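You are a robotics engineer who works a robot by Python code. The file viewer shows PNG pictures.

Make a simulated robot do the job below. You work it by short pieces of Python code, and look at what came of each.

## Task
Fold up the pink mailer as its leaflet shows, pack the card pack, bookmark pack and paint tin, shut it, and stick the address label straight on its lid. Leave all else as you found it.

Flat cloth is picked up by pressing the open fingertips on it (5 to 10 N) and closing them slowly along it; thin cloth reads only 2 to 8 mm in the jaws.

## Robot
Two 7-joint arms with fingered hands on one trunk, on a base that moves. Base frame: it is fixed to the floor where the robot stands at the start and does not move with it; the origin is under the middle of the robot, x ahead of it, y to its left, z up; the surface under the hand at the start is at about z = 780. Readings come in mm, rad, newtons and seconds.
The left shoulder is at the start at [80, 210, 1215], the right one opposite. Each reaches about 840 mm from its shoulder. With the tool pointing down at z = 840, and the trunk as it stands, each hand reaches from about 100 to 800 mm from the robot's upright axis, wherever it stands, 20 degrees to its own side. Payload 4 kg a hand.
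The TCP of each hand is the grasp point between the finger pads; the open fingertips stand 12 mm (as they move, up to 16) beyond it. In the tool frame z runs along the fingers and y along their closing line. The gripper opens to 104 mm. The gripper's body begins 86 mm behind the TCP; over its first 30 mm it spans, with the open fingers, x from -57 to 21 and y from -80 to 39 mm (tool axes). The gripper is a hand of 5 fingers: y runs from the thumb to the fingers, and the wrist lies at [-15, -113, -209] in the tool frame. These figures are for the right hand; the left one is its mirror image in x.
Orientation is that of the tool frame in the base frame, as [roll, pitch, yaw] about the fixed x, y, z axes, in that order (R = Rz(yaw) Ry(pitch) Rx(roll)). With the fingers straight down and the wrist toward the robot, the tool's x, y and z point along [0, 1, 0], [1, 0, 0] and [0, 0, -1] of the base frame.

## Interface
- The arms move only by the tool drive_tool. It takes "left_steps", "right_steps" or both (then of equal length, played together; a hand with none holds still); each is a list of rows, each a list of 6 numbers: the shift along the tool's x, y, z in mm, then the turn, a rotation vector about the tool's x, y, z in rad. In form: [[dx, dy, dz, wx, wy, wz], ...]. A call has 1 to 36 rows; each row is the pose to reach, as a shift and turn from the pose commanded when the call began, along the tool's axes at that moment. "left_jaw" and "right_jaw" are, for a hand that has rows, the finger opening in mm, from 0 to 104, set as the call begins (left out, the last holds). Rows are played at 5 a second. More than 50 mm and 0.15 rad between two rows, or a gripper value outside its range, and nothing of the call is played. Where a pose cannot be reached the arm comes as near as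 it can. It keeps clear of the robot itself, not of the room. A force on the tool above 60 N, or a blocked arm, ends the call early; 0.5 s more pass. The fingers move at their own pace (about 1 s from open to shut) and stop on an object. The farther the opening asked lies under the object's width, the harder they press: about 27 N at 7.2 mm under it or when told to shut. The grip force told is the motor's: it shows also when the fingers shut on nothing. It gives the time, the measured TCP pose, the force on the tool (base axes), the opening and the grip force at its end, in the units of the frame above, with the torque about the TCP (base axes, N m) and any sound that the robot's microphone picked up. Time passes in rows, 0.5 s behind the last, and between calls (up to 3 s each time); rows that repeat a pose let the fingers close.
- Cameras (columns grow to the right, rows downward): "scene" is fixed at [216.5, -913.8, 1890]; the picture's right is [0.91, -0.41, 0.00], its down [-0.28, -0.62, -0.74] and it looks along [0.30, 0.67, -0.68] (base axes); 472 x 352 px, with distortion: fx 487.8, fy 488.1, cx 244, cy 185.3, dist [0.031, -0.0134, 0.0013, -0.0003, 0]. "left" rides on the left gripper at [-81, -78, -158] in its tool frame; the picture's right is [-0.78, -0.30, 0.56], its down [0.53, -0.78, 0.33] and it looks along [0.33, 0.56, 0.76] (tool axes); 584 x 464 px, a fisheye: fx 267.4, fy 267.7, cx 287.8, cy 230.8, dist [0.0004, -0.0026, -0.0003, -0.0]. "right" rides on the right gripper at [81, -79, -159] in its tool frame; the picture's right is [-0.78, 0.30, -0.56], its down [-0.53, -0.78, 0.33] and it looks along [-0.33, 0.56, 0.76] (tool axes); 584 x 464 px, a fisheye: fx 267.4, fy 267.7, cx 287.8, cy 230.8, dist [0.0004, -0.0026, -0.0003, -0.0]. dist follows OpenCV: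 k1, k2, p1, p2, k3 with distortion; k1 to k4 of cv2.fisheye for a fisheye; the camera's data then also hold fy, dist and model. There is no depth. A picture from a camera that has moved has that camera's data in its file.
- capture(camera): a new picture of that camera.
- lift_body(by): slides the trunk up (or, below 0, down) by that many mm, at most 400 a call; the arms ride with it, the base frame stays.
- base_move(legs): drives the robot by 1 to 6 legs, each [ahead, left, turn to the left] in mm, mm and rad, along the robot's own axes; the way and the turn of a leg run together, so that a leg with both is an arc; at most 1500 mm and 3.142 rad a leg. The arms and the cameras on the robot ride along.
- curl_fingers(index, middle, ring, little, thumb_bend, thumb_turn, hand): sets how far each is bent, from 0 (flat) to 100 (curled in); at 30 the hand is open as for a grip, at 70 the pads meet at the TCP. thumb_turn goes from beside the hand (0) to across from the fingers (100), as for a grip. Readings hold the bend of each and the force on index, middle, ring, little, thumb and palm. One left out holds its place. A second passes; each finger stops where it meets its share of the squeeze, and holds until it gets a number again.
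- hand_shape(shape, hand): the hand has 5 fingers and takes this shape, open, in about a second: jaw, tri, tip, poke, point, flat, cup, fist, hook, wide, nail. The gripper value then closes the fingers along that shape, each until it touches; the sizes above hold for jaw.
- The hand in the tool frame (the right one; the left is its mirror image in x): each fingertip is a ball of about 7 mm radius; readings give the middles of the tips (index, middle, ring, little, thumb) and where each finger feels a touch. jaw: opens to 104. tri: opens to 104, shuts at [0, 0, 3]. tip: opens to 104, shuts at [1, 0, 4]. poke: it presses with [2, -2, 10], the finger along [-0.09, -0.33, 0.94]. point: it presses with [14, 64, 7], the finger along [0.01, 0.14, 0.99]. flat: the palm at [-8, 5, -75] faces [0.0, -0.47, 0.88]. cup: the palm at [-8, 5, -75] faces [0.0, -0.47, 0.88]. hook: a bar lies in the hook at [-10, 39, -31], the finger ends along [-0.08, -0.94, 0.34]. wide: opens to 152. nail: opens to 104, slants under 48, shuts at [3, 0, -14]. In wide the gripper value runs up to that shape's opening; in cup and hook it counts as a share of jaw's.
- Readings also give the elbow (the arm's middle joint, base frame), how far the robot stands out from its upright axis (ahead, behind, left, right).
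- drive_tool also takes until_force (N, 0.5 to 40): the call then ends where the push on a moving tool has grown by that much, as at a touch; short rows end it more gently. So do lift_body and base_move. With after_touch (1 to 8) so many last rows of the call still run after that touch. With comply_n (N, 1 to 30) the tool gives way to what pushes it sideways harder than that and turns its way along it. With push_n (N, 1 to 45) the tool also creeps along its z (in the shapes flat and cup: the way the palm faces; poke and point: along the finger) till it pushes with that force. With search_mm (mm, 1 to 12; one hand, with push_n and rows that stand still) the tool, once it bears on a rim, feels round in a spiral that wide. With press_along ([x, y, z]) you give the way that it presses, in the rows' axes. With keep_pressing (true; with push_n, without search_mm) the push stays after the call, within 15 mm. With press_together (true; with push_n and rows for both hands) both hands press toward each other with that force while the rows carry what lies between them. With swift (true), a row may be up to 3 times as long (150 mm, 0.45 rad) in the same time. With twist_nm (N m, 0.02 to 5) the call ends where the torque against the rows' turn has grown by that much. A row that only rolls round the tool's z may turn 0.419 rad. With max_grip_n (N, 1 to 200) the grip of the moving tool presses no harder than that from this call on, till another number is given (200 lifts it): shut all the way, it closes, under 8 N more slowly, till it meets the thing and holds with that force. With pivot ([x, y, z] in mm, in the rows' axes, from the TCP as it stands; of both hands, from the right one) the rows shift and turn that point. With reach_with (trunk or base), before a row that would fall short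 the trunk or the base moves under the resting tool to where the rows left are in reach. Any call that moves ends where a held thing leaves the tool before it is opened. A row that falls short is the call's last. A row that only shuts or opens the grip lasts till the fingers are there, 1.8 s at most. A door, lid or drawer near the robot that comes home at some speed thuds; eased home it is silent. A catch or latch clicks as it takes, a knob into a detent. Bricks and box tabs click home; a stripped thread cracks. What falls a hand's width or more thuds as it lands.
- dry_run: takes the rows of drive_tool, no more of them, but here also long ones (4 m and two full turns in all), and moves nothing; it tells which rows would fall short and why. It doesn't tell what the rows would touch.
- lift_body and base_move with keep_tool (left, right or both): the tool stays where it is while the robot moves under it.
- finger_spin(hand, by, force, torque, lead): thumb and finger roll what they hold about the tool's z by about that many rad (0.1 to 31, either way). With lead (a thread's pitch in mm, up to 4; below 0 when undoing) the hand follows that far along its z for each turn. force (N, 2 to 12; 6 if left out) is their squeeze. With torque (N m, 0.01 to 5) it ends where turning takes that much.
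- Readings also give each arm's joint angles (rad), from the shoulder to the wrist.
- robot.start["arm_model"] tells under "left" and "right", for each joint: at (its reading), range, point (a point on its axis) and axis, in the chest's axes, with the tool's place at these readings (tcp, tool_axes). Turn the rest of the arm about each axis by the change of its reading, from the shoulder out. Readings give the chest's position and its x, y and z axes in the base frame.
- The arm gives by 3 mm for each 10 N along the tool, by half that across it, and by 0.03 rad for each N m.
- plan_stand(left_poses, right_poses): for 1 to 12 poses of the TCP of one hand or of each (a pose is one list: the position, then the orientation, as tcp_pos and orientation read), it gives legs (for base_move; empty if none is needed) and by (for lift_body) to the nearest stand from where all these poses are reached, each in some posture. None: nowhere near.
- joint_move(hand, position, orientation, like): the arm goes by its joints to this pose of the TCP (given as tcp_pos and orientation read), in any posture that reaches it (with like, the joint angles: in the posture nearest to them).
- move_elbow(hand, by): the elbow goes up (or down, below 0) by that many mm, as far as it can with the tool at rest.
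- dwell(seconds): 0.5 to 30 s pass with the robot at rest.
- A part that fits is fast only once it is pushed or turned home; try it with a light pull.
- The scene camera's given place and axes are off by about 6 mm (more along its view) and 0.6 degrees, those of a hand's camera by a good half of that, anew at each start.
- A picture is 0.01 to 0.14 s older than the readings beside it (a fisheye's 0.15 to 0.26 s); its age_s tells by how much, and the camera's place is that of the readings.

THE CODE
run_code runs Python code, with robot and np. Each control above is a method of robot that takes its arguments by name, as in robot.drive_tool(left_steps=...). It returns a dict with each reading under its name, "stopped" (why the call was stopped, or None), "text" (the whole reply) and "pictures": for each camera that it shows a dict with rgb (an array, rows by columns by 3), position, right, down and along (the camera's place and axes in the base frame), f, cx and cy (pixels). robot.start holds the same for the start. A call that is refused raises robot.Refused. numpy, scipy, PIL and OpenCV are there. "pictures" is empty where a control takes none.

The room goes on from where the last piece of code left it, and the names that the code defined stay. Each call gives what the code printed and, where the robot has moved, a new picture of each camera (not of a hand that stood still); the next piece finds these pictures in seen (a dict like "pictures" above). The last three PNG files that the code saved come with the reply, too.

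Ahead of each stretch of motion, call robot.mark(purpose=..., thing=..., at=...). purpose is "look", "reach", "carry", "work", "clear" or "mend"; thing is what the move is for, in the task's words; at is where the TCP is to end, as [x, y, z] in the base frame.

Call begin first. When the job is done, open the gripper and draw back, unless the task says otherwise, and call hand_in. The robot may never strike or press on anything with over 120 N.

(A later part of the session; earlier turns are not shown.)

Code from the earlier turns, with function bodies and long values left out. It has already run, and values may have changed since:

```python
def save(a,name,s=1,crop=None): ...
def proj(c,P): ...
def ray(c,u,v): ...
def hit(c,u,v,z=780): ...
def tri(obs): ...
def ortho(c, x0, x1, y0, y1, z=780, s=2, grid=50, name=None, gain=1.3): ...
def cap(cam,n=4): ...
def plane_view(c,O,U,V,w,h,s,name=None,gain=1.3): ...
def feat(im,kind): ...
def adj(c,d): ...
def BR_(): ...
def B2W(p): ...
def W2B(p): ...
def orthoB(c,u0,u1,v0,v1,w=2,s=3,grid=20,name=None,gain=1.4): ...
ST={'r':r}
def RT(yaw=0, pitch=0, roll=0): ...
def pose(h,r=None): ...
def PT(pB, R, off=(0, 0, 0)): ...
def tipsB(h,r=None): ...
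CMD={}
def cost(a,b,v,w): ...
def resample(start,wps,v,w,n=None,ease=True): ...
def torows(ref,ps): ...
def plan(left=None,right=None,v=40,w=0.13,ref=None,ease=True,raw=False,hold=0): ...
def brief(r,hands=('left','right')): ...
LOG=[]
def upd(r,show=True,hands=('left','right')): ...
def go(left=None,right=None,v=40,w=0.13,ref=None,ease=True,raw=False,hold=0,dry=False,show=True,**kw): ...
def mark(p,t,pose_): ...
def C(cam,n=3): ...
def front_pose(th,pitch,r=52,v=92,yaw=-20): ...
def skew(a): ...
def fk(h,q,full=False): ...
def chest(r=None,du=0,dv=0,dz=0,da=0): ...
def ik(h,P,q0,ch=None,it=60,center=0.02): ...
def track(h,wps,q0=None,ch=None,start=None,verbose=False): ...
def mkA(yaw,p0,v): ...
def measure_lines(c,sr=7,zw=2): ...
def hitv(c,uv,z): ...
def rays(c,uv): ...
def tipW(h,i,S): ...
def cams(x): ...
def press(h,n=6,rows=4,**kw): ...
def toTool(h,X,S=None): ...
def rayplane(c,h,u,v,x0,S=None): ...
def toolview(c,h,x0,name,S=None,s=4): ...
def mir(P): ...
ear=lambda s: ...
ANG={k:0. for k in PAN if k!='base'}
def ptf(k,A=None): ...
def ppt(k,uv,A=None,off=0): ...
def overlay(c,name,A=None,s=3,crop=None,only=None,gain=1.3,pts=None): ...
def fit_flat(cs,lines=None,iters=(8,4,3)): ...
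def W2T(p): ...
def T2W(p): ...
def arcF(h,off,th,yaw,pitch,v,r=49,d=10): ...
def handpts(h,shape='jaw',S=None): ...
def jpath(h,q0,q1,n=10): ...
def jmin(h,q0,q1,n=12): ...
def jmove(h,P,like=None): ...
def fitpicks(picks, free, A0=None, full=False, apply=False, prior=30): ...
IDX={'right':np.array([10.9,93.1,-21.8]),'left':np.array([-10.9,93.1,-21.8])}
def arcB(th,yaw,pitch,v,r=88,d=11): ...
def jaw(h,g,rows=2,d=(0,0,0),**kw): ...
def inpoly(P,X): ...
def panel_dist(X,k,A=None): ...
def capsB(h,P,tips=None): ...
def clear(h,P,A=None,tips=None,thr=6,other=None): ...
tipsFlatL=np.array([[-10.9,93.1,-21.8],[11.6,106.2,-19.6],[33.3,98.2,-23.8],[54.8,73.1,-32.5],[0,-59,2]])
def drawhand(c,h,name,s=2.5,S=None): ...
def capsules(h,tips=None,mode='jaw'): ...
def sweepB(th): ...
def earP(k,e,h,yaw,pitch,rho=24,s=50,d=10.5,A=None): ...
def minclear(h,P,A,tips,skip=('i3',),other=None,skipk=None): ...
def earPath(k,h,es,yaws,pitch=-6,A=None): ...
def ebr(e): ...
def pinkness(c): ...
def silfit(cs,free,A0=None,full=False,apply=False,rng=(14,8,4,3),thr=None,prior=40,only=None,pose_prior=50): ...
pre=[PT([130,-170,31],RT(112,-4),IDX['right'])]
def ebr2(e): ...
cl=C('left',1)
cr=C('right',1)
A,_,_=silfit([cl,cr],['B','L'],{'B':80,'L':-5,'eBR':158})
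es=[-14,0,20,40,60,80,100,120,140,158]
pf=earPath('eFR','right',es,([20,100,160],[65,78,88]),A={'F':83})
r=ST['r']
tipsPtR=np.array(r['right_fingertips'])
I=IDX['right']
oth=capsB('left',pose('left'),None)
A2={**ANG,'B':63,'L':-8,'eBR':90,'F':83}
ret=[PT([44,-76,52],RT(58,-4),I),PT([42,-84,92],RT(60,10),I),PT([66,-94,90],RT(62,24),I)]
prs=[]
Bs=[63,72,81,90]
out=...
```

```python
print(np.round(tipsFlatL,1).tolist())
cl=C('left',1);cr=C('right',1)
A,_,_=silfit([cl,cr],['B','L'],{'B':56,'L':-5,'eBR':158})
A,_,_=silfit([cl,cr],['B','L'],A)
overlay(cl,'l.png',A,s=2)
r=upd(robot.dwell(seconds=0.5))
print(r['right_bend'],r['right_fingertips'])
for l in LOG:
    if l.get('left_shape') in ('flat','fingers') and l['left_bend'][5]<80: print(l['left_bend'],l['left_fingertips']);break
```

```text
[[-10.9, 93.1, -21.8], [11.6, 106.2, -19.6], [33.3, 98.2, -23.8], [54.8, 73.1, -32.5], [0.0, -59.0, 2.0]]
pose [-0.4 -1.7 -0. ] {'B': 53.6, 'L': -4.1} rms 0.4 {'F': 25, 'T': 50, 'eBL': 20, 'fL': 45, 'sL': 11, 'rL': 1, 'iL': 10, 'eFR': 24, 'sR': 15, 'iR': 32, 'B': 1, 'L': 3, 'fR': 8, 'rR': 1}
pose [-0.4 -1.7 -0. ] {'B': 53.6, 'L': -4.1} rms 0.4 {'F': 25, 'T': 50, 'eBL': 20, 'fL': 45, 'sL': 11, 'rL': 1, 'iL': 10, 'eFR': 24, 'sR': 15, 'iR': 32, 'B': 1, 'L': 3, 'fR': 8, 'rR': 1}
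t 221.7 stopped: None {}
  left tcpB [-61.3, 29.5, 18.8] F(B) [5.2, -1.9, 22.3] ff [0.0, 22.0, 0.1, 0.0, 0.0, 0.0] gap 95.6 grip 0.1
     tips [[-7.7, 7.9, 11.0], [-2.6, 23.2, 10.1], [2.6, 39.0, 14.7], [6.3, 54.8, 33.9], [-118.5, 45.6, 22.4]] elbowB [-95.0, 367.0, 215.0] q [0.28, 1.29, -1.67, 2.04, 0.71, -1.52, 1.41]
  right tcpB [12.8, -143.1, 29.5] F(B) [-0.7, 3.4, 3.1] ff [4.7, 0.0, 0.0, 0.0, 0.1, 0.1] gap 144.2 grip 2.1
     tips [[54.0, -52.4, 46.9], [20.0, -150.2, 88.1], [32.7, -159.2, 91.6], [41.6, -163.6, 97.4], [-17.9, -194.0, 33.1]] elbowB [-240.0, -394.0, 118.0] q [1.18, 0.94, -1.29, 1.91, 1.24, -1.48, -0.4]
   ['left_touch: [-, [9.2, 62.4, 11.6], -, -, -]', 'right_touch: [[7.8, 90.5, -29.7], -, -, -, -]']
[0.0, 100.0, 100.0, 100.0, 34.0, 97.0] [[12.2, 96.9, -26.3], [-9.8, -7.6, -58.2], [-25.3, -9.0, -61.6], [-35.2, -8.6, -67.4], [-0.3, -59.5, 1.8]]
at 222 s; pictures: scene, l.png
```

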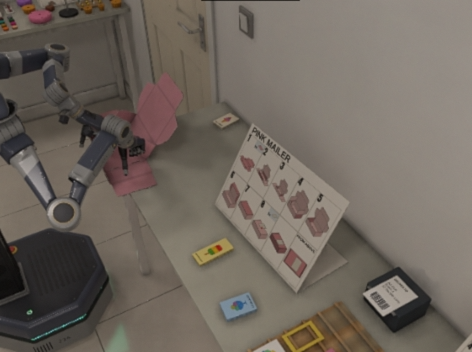

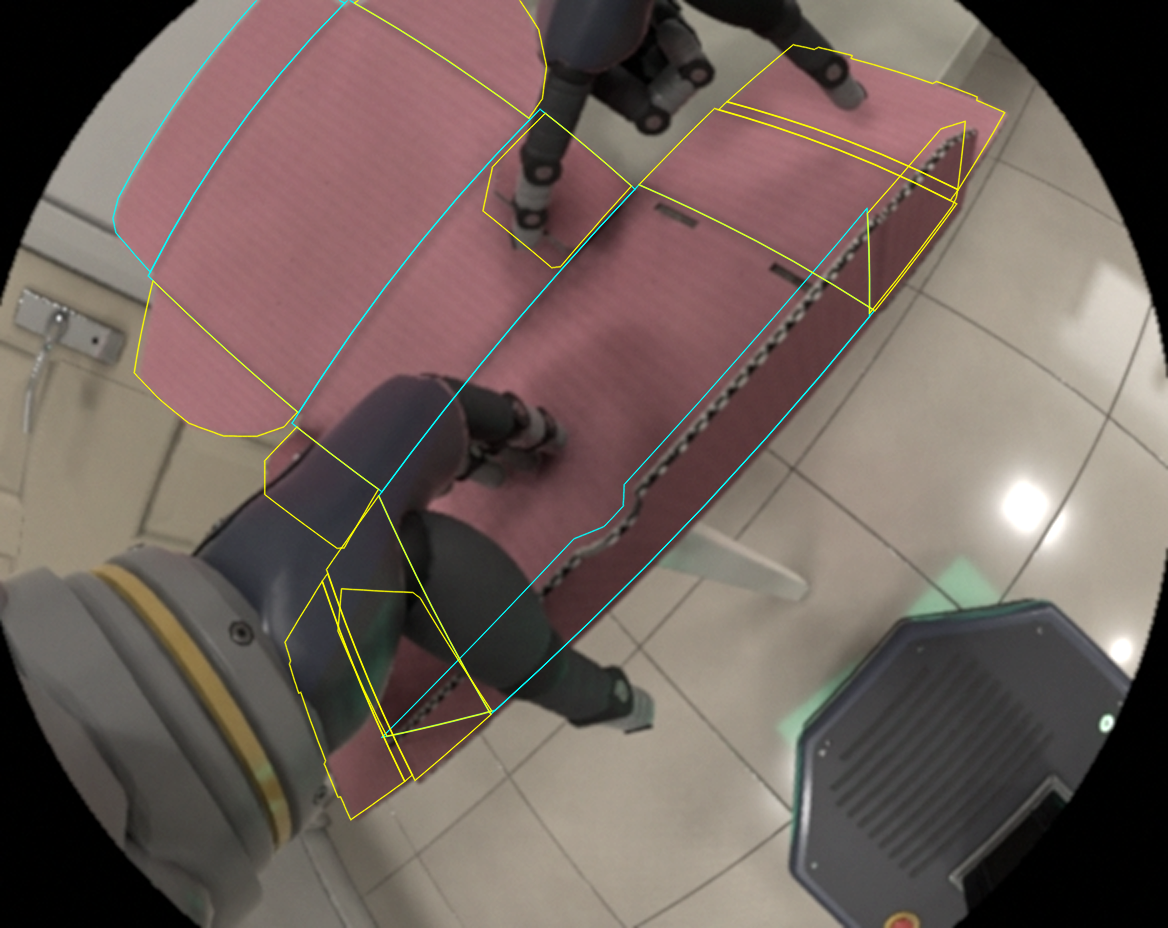

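```python
cl=C('left',2);cr=C('right',2)
save(cl['rgb'],'l.png',7,(220,40,350,160));save(cr['rgb'],'r.png',7,(270,110,400,260))
r=upd(robot.dwell(seconds=0.5))
```

```text
t 226.8 stopped: None {}
  left tcpB [-61.2, 29.7, 18.7] F(B) [4.8, -2.6, 22.4] ff [0.1, 21.8, 0.0, 0.0, 0.1, 0.1] gap 95.4 grip 0.1
     tips [[-7.6, 8.0, 10.9], [-2.5, 23.4, 10.0], [2.7, 39.2, 14.6], [6.4, 55.0, 33.8], [-118.4, 45.8, 22.3]] elbowB [-95.0, 367.0, 215.0] q [0.28, 1.29, -1.67, 2.03, 0.71, -1.52, 1.41]
  right tcpB [12.6, -143.2, 29.6] F(B) [-2.3, 3.6, 4.5] ff [5.0, 0.1, 0.0, 0.0, 0.0, 0.1] gap 145.0 grip 2.8
     tips [[55.3, -52.4, 47.8], [19.8, -150.2, 88.3], [32.5, -159.2, 91.8], [41.5, -163.6, 97.5], [-18.0, -194.2, 33.2]] elbowB [-240.0, -394.0, 118.0] q [1.18, 0.94, -1.29, 1.9, 1.24, -1.48, -0.4]
   ['left_touch: [-, [9.3, 62.0, 10.8], -, -, -]', 'right_touch: [[7.1, 89.1, -31.4], -, -, -, -]']
at 227 s; pictures: scene, l.png, r.png
```

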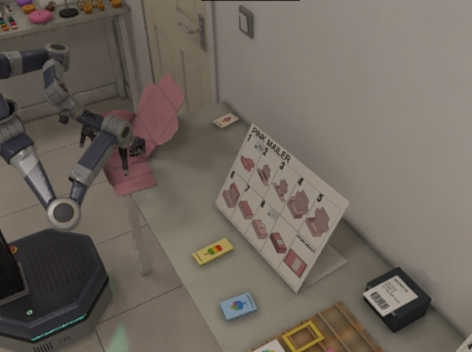

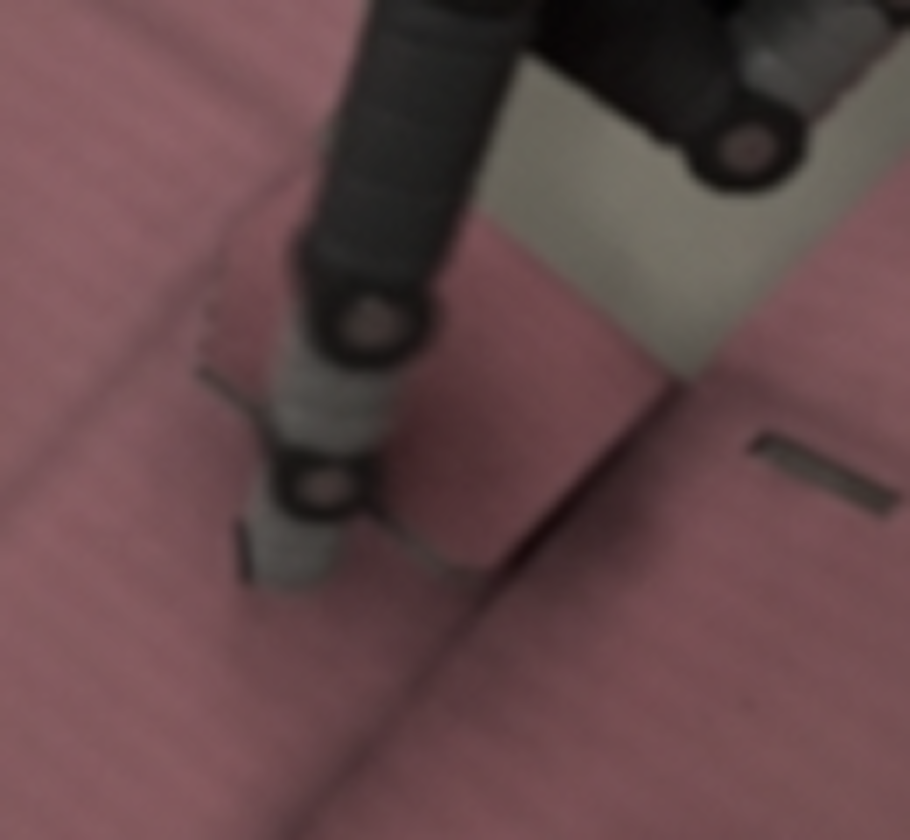

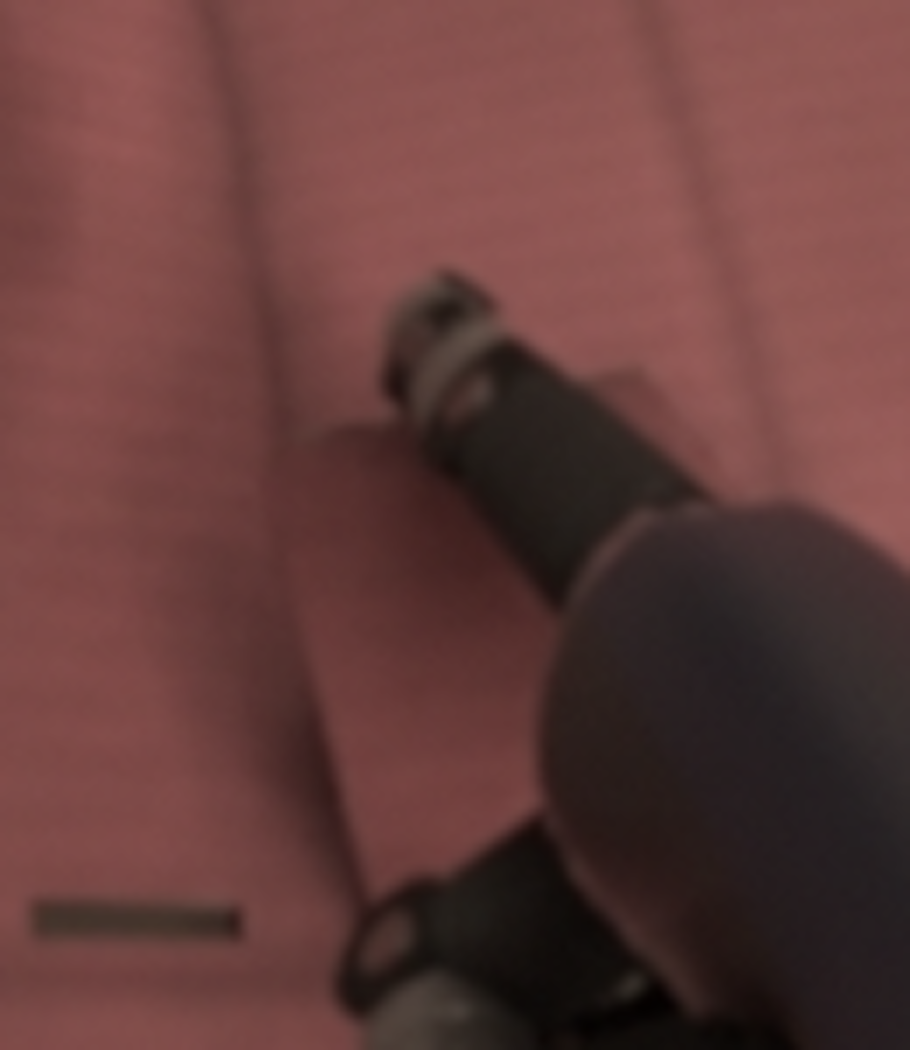

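```python
ret=[PT([44,-54,60],RT(58,-6),I),PT([34,-66,98],RT(58,-2),I),PT([38,-88,108],RT(60,10),I)]
mark('clear','mailer back-right ear',ret[-1])
r=go(right=ret,v=18,w=.1)
r=upd(robot.curl_fingers(hand='right',thumb_turn=0,thumb_bend=30))
cl=C('left',1);cr=C('right',1)
A,_,_=silfit([cl,cr],['B','L'],{'B':56,'L':-5,'eBR':88})
overlay(cl,'l.png',A,s=2);overlay(cr,'r.png',A,s=2)
r=upd(robot.dwell(seconds=0.5),False);print(r['right_bend'],r['right_fingertips'])
```

```text
t 229.6 stopped: None {}
  right tcpB [4.2, -174.6, 66.5] F(B) [-0.6, 0.4, 0.0] ff [0.0, 0.0, 0.0, 0.1, 0.0, 0.1] gap 143.0 grip 0.1
     tips [[39.6, -91.3, 106.7], [3.9, -194.2, 122.7], [16.3, -203.7, 125.8], [24.5, -209.2, 131.7], [-25.2, -225.1, 55.0]] elbowB [-299.0, -384.0, 91.0] q [1.42, 0.82, -1.18, 1.95, 1.44, -1.48, -0.66]
   ['left_touch: [-, [8.5, 62.1, 10.9], -, -, -]', "right joints allow a turn about the tool's z of: [1.571, -2.967]"]
t 231.1 stopped: None {}
  left tcpB [-59.8, 29.4, 18.6] F(B) [3.3, -1.3, 23.2] ff [0.0, 23.0, 0.1, 0.1, 0.1, 0.0] gap 95.6 grip 0.1
     tips [[-6.2, 7.8, 10.8], [-0.3, 24.2, 10.9], [4.1, 39.0, 14.5], [7.7, 54.7, 33.8], [-117.0, 45.4, 22.2]] elbowB [-95.0, 367.0, 215.0] q [0.28, 1.29, -1.67, 2.04, 0.71, -1.52, 1.41]
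  right tcpB [4.0, -174.4, 66.7] F(B) [0.3, -0.0, -0.1] ff [0.0, 0.1, 0.0, 0.0, 0.0, 0.1] gap 144.5 grip 0.2
     tips [[39.4, -91.1, 106.7], [3.8, -193.9, 122.9], [16.1, -203.4, 126.1], [24.4, -208.9, 131.9], [-48.8, -212.8, 58.3]] elbowB [-297.0, -386.0, 91.0] q [1.42, 0.83, -1.18, 1.95, 1.44, -1.48, -0.65]
   ['left_touch: [-, [8.9, 61.9, 11.1], -, -, -]']
pose [-0.9 -1.1  0.2] {'B': 52.3, 'L': -0.7} rms 0.38 {'F': 36, 'fL': 43, 'sL': 15, 'iL': 9, 'eFR': 19, 'eBR': 12, 'iR': 41, 'L': 3, 'T': 46, 'eBL': 16, 'fR': 9, 'sR': 5, 'rR': 1}
[0.0, 100.0, 100.0, 100.0, 30.0, 39.0] [[11.7, 95.1, -25.0], [-9.8, -7.6, -58.2], [-25.3, -9.0, -61.6], [-35.2, -8.6, -67.4], [85.9, -49.7, -35.2]]
at 235 s; pictures: scene, right, l.png, r.png
```

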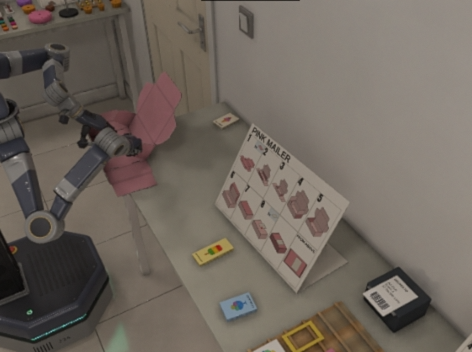

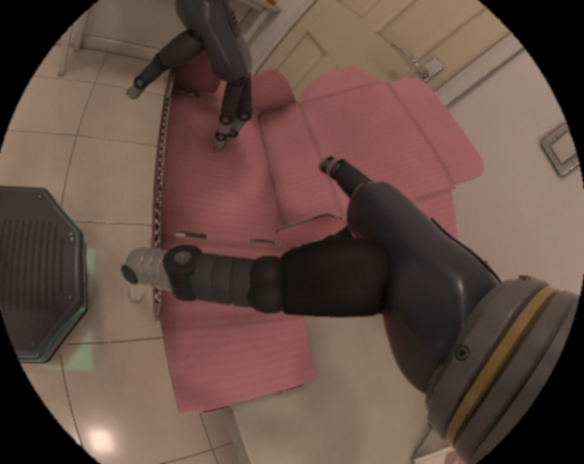

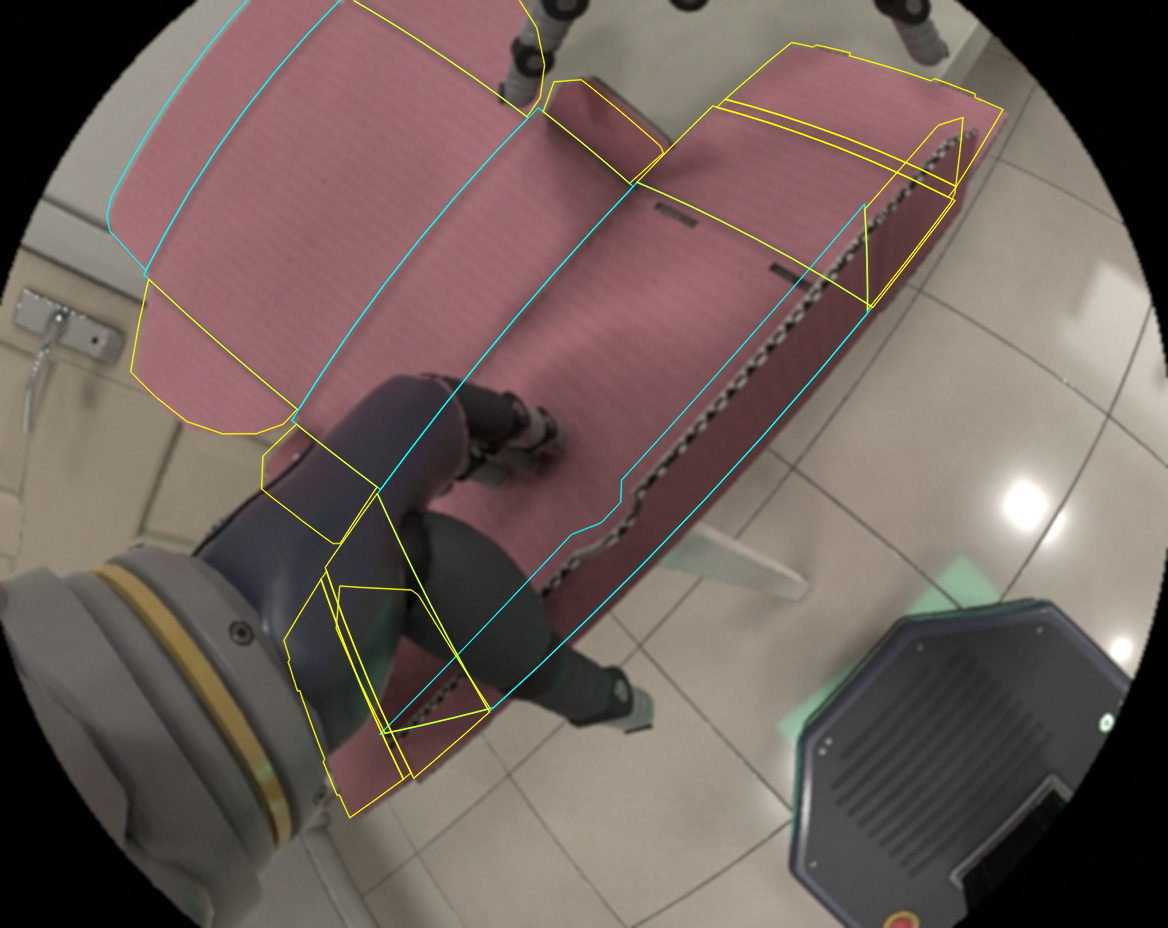

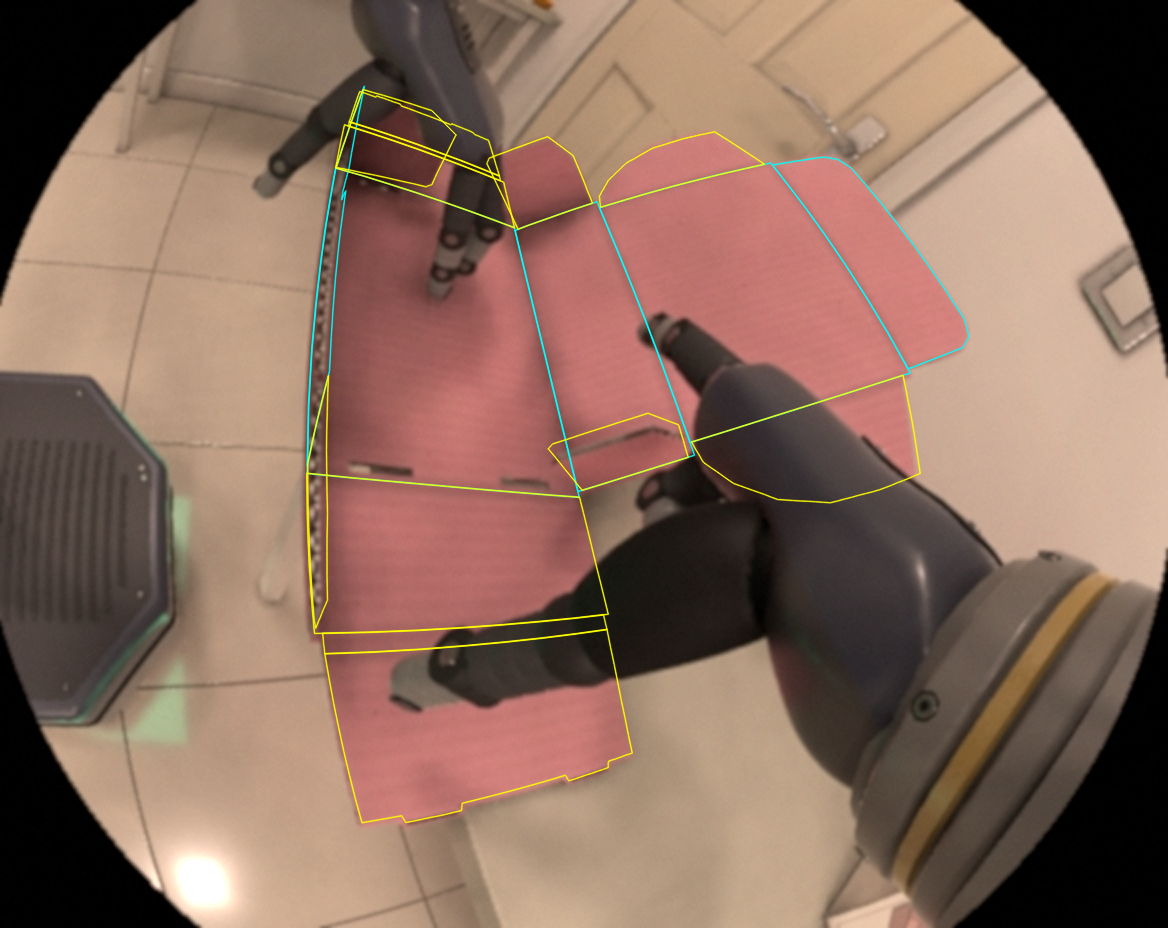

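```python
r=upd(robot.dwell(seconds=0.5),False);print(r['right_bend'],r['right_fingertips'])
tipsAsR=np.array(r['right_fingertips']);IDX['right']=I=np.array([11,95.5,-24.5])
cl=C('left',1);cr=C('right',1)
A,_,_=silfit([cl,cr],['B','L','eBR'],{'B':52.3,'L':-1,'eBR':82,'F':83})
ANG.update(B=A['B'],L=A['L'],eBR=82,F=83)
oth=capsB('left',pose('left'),None);A2={**ANG}
def prsP(Bv,dz=0):
    X=ppt('eBR',(74.4+np.interp(Bv,[52,80],[56,62]),-112.5-np.interp(Bv,[52,80],[60,46])),{**A2,'B':Bv},off=-1.5)
    return PT(X+np.array([8,15,3+dz]),RT(64,26),I),X
for Bv in [52,62,72,81,90]:
    P,X=prsP(Bv);print(Bv,X.round(),W2B(P[0]+P[1]@I).round(),clear('right',P,{**A2,'B':Bv},tipsAsR,thr=9,other=oth))
overlay(cr,'r.png',A2,s=2)
```

```text
[0.0, 100.0, 100.0, 100.0, 35.0, 1.0] [[11.7, 95.1, -25.0], [-9.8, -7.6, -58.2], [-25.3, -9.0, -61.6], [-35.2, -8.6, -67.4], [107.8, -28.4, -80.2]]
pose [-0.9 -1.6  0.2] {'B': 54.3, 'L': -3.4, 'eBR': 89.6} rms 0.34 {'F': 36, 'T': 50, 'eBL': 17, 'fL': 47, 'sL': 15, 'iL': 9, 'eFR': 22, 'eBR': 7, 'iR': 48, 'L': 3, 'fR': 8, 'sR': 7, 'rR': 2}
52 [  62. -122.   83.] [  70. -107.   86.] {'eBR:i2': 4, 'eBR:i3': 4}
62 [  54. -122.   79.] [  62. -107.   82.] {'eBR:i2': 4, 'eBR:i3': 3}
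72 [  46. -121.   75.] [  54. -106.   78.] {'eBR:i2': 3, 'eBR:i3': 2}
81 [  39. -120.   71.] [  47. -105.   74.] {'eBR:i2': 4, 'eBR:i3': 3}
90 [  29. -120.   64.] [  37. -105.   67.] {'eBR:i2': 4, 'eBR:i3': 3}
at 238 s; pictures: scene, r.png
```

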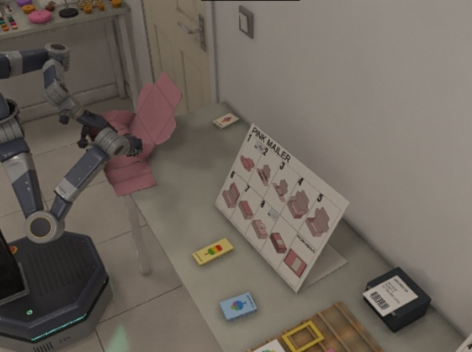

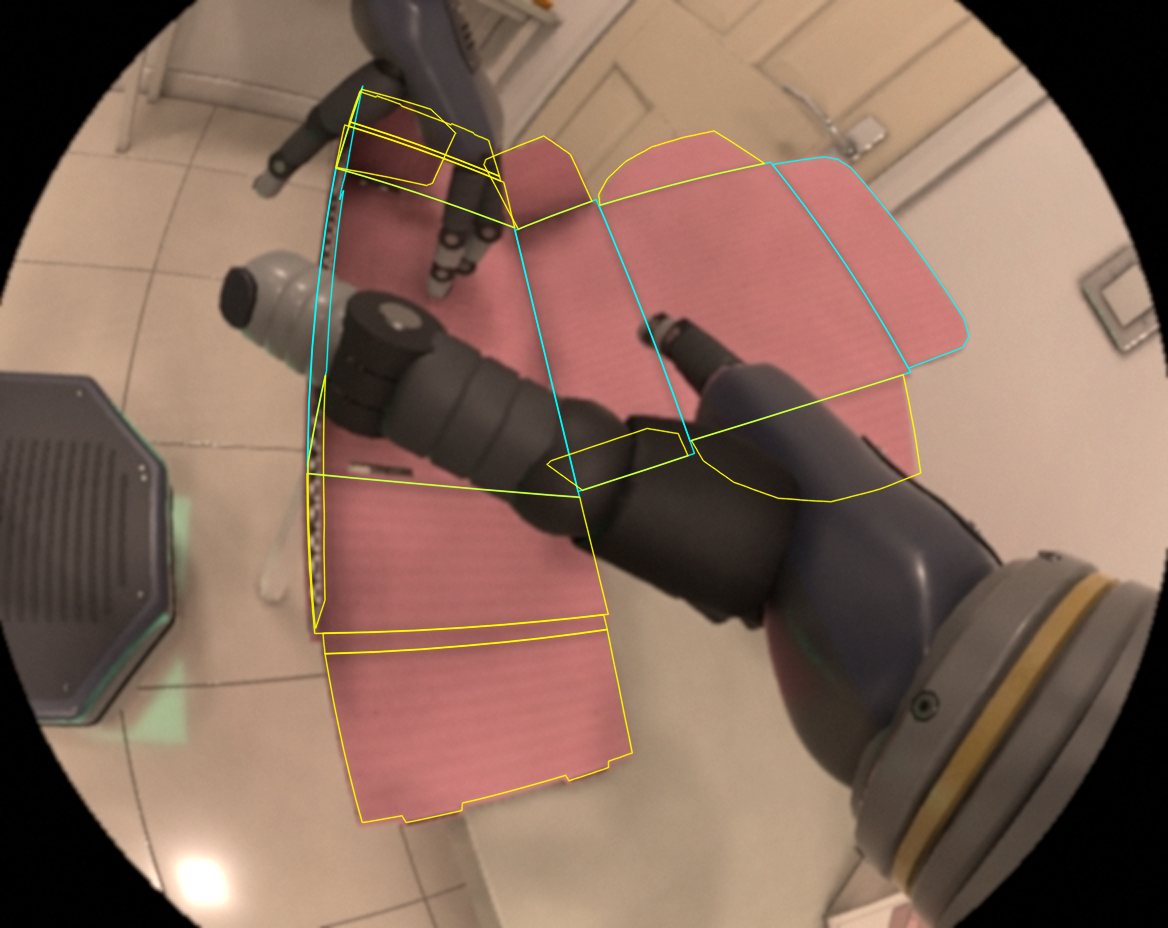

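```python
W=[PT([68,-100,100],RT(64,26),I)]+[prsP(Bv,dz)[0] for Bv,dz in [(54,-3),(63,-5),(72,-6),(81,-6),(90,-6)]]
mark('work','mailer back wall',W[-1])
r=go(right=W,v=12,w=.1)
cl=C('left',1)
A,_,_=silfit([cl],['B','L'],{'B':86,'L':-5,'eBR':84})
overlay(cl,'l.png',A,s=2)
```

```text
t 241.4 stopped: None {}
  right tcpB [12.1, -176.0, 0.5] F(B) [-3.3, -1.5, 4.5] ff [5.2, 0.0, 0.0, 0.0, 0.1, 0.1] gap 152.7 grip 2.6
     tips [[33.9, -103.0, 69.2], [6.5, -210.0, 49.0], [19.2, -219.2, 51.5], [27.1, -225.6, 56.9], [-111.8, -184.3, 59.1]] elbowB [-341.0, -314.0, 36.0] q [1.59, 0.52, -1.23, 1.7, 1.56, -1.47, -1.2]
   ['left_touch: [-, [9.3, 62.7, 10.7], -, -, -]', 'right_touch: [[10.6, 83.4, -34.9], -, -, -, -]', "right joints allow a turn about the tool's z of: [1.92, -2.443]"]
pose [-0.9  2.  -0.1] {'B': 79.6, 'L': -2.6} rms 0.51 {'F': 31, 'T': 1, 'fL': 8, 'sL': 11, 'iL': 9, 'eFR': 14, 'eBR': 3, 'fR': 6, 'sR': 15, 'iR': 14}
at 242 s; pictures: scene, right, l.png
```

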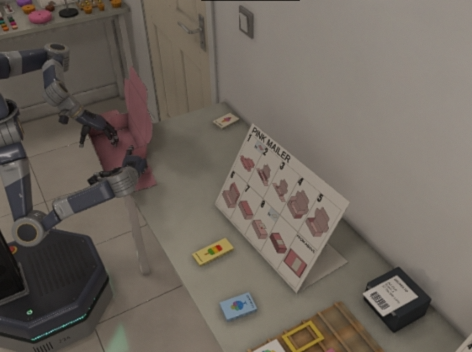

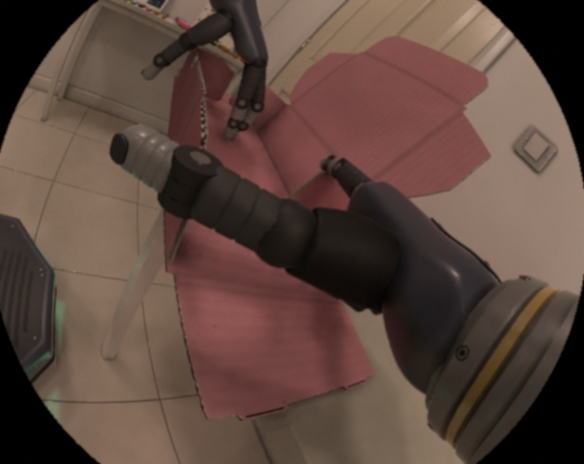

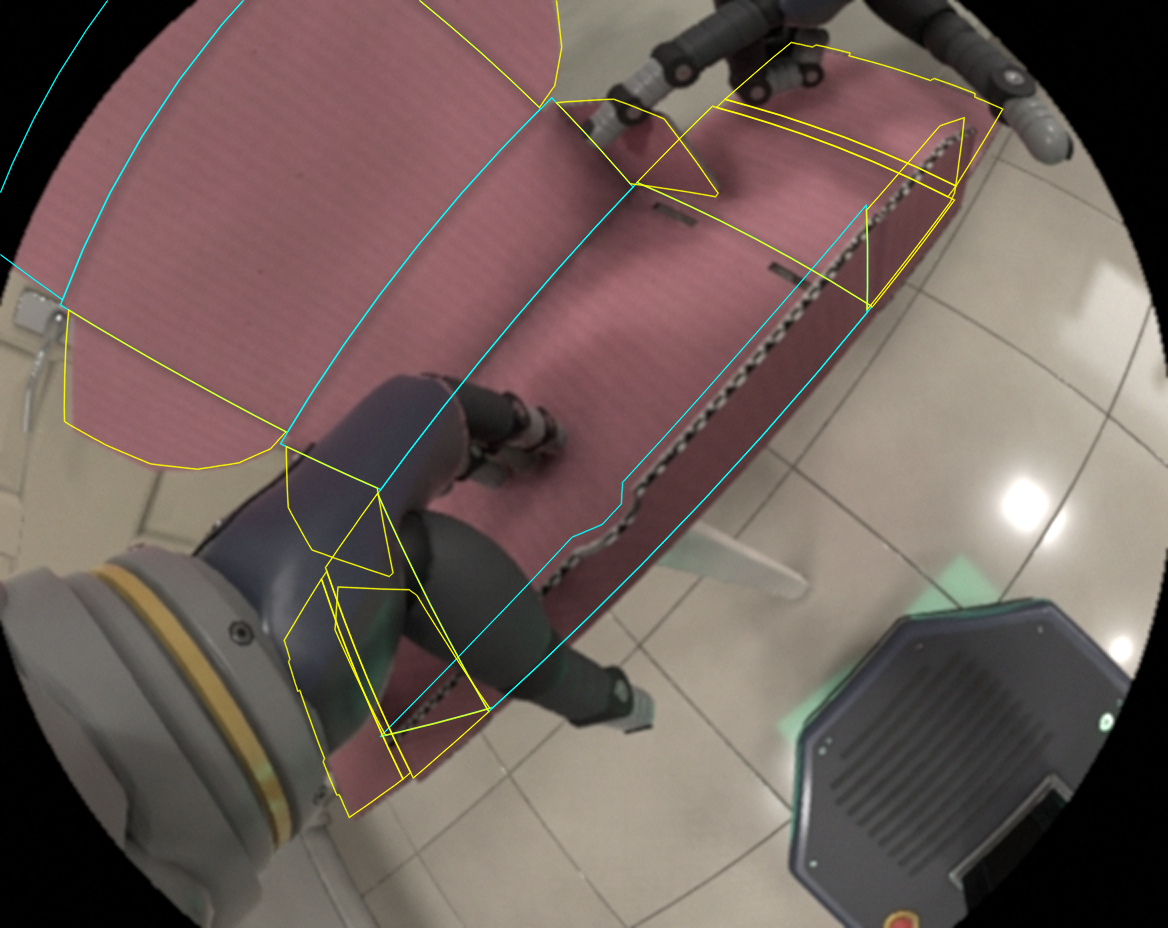

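```python
oth=capsB('left',pose('left'),None);A2={**ANG,'B':76,'eBR':84,'F':83}
es=[-14,0,20,40,60,80,100,120,140,155]
def pathF(y0,y1,pt):
    out=[PT([18,-112,82],RT(66,22),I),PT([-10,-165,88],RT(72,14),I),PT([-65,-205,70],RT(y0,pt),I),PT([-100,-200,36],RT(y0,pt),I)]
    pf=[earP('eFR',e,'right',np.interp(e,[20,140],[y0,y1]),pt,rho=27,s=48,d=11,A={'F':83}) for e in es]
    return out,pf
for y0,y1 in [(65,88),(78,92),(88,98)]:
    for pt in (-12,-6,2):
        out,pf=pathF(y0,y1,pt)
        c1=min(minclear('right',P,A2,tipsAsR,other=oth) for P in resample(out[0],out[1:]+pf[:1],15,.15))
        c2=min(minclear('right',P,{**A2,'eFR':max(e,0)},tipsAsR,other=oth,skipk='eFR') for e,P in zip(es,pf))
        d=robot.dry_run(right_steps=torows(pose('right'),plan(right=out+pf,v=45,w=.145)[1]['right']))
        print(y0,y1,pt,c1,c2,track('right',out+pf)[:2],d['text'][:110].replace('\n',' '))
```

```text
65 88 -12 (10, 'eBR:i3') (7, 'eFR:i2') (np.float64(0.0), np.float64(0.0)) every row is in reach right fingertips at the last pose, as now bent (base frame): [[333.0, 521.0, 810.0], [35
65 88 -6 (10, 'eBR:i3') (8, 'eFR:i2') (np.float64(2.6), np.float64(0.0)) every row is in reach right fingertips at the last pose, as now bent (base frame): [[333.0, 521.0, 810.0], [35
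65 88 2 (10, 'eBR:i3') (9, 'eFR:i2') (np.float64(37.0), np.float64(0.0)) right hand would fall short: row 6, 7 (row 6: joint 1, 6 at its end (1 is at the shoulder); short by 19.0 mm a
78 92 -12 (10, 'eBR:i3') (6, 'eFR:i2') (np.float64(0.0), np.float64(0.08)) every row is in reach right fingertips at the last pose, as now bent (base frame): [[332.0, 521.0, 810.0], [36
78 92 -6 (10, 'eBR:i3') (6, 'eFR:i2') (np.float64(0.0), np.float64(0.04)) every row is in reach right fingertips at the last pose, as now bent (base frame): [[333.0, 521.0, 810.0], [36
78 92 2 (10, 'eBR:i3') (7, 'eFR:i2') (np.float64(0.1), np.float64(0.0)) every row is in reach right fingertips at the last pose, as now bent (base frame): [[333.0, 521.0, 810.0], [36
88 98 -12 (9, 'eFR:i2') (4, 'eFR:i2') (np.float64(0.0), np.float64(0.2)) every row is in reach right fingertips at the last pose, as now bent (base frame): [[332.0, 521.0, 810.0], [37
88 98 -6 (9, 'eFR:i2') (4, 'eFR:i2') (np.float64(0.0), np.float64(0.15)) every row is in reach right fingertips at the last pose, as now bent (base frame): [[332.0, 521.0, 810.0], [37
88 98 2 (10, 'eBR:i3') (4, 'eFR:i1') (np.float64(0.0), np.float64(0.12)) every row is in reach right fingertips at the last pose, as now bent (base frame): [[332.0, 521.0, 810.0], [37
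at 260 s; pictures: scene
```

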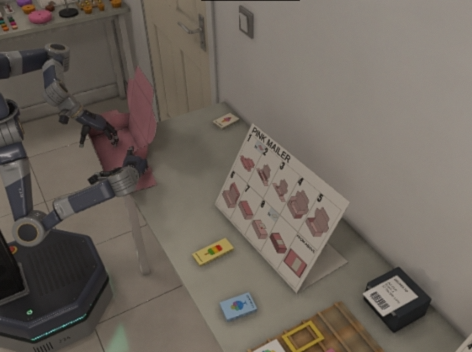

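```python
es=[-14,0,20,40,60,80,100,120,140,160]
out,pf=pathF(82,92,-10)
mark('reach','mailer front-right ear',pf[0])
r=go(right=out+pf[:1],v=28,w=.12)
mark('work','mailer front-right ear',pf[-1])
r=go(right=pf[1:],ref={'right':CMD['right']},v=16,w=.1,hold=1)
cl=C('left',1)
ret=[PT([-36,-80,48],RT(90,-8),I),PT([-24,-98,95],RT(85,0),I),PT([-30,-150,110],RT(80,10),I)]
mark('clear','mailer front-right ear',ret[-1])
r=go(right=ret,ref={'right':CMD['right']},v=24,w=.1)
overlay(cl,'l0.png',{'B':76,'eFR':160},s=2)
cl=C('left',1);cr=C('right',1)
A,_,_=silfit([cl,cr],['B','L','F'],{'B':75,'L':-4,'eBR':84,'eFR':88,'F':80})
overlay(cl,'l.png',A,s=2);overlay(cr,'r.png',A,s=2)
```

```text
t 263.4 stopped: None {}
  right tcpB [-101.7, -256.5, 19.2] F(B) [-0.5, -1.0, -0.4] ff [0.0, 0.0, 0.0, 0.0, 0.0, 0.1] gap 151.6 grip 0.0
     tips [[-99.4, -155.9, 25.4], [-91.2, -254.6, 77.7], [-76.0, -257.6, 81.3], [-66.0, -257.5, 86.8], [-209.8, -253.7, 103.8]] elbowB [-357.0, -415.0, 120.0] q [1.69, 0.96, -1.4, 2.02, 1.48, -1.76, -1.05]
   ['left_touch: [-, [8.7, 62.3, 11.5], -, -, -]', "right joints allow a turn about the tool's z of: [1.571, -2.793]"]
t 266.5 stopped: None {}
  right tcpB [-35.7, -167.4, 22.9] F(B) [1.3, -0.1, 0.4] ff [0.6, 0.1, 0.1, 0.0, 0.0, 0.0] gap 151.5 grip 0.5
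     tips [[-52.9, -67.6, 30.9], [-25.7, -163.9, 81.4], [-10.2, -164.2, 85.0], [-0.3, -162.4, 90.5], [-142.6, -184.0, 107.6]] elbowB [-240.0, -412.0, 142.0] q [1.22, 1.03, -1.35, 1.88, 1.48, -1.65, -0.93]
   ['left_touch: [-, [9.4, 61.6, 11.9], -, -, -]', 'right_touch: [[18.1, 104.9, -25.5], -, -, -, -]', "right joints allow a turn about the tool's z of: [1.92, -2.618]"]
t 268.9 stopped: None {}
  right tcpB [-32.3, -240.5, 66.7] F(B) [-0.2, 0.1, -0.4] ff [0.0, 0.0, 0.0, 0.0, 0.0, 0.0] gap 152.0 grip 0.0
     tips [[-27.6, -149.5, 106.8], [-25.8, -259.0, 122.9], [-10.9, -263.8, 126.0], [-1.3, -266.1, 131.8], [-145.8, -261.2, 141.2]] elbowB [-311.0, -413.0, 116.0] q [1.49, 0.94, -1.14, 1.73, 1.75, -1.73, -1.11]
   ['left_touch: [-, [8.6, 62.3, 11.7], -, -, [-1.5, -37.6, -44.9]]', "right joints allow a turn about the tool's z of: [3.491, -2.269]"]
pose [-2.2  0.4  0. ] {'B': 77.0, 'L': -3.5, 'F': 140.8} rms 0.31 {'base': 66, 'F': 65, 'T': 49, 'fL': 37, 'sL': 19, 'iL': 5, 'eBR': 4, 'fR': 13, 'sR': 12, 'iR': 38, 'L': 2, 'eBL': 11, 'rR': 1}
at 270 s; pictures: scene, right, left, l0.png, l.png, r.png
```

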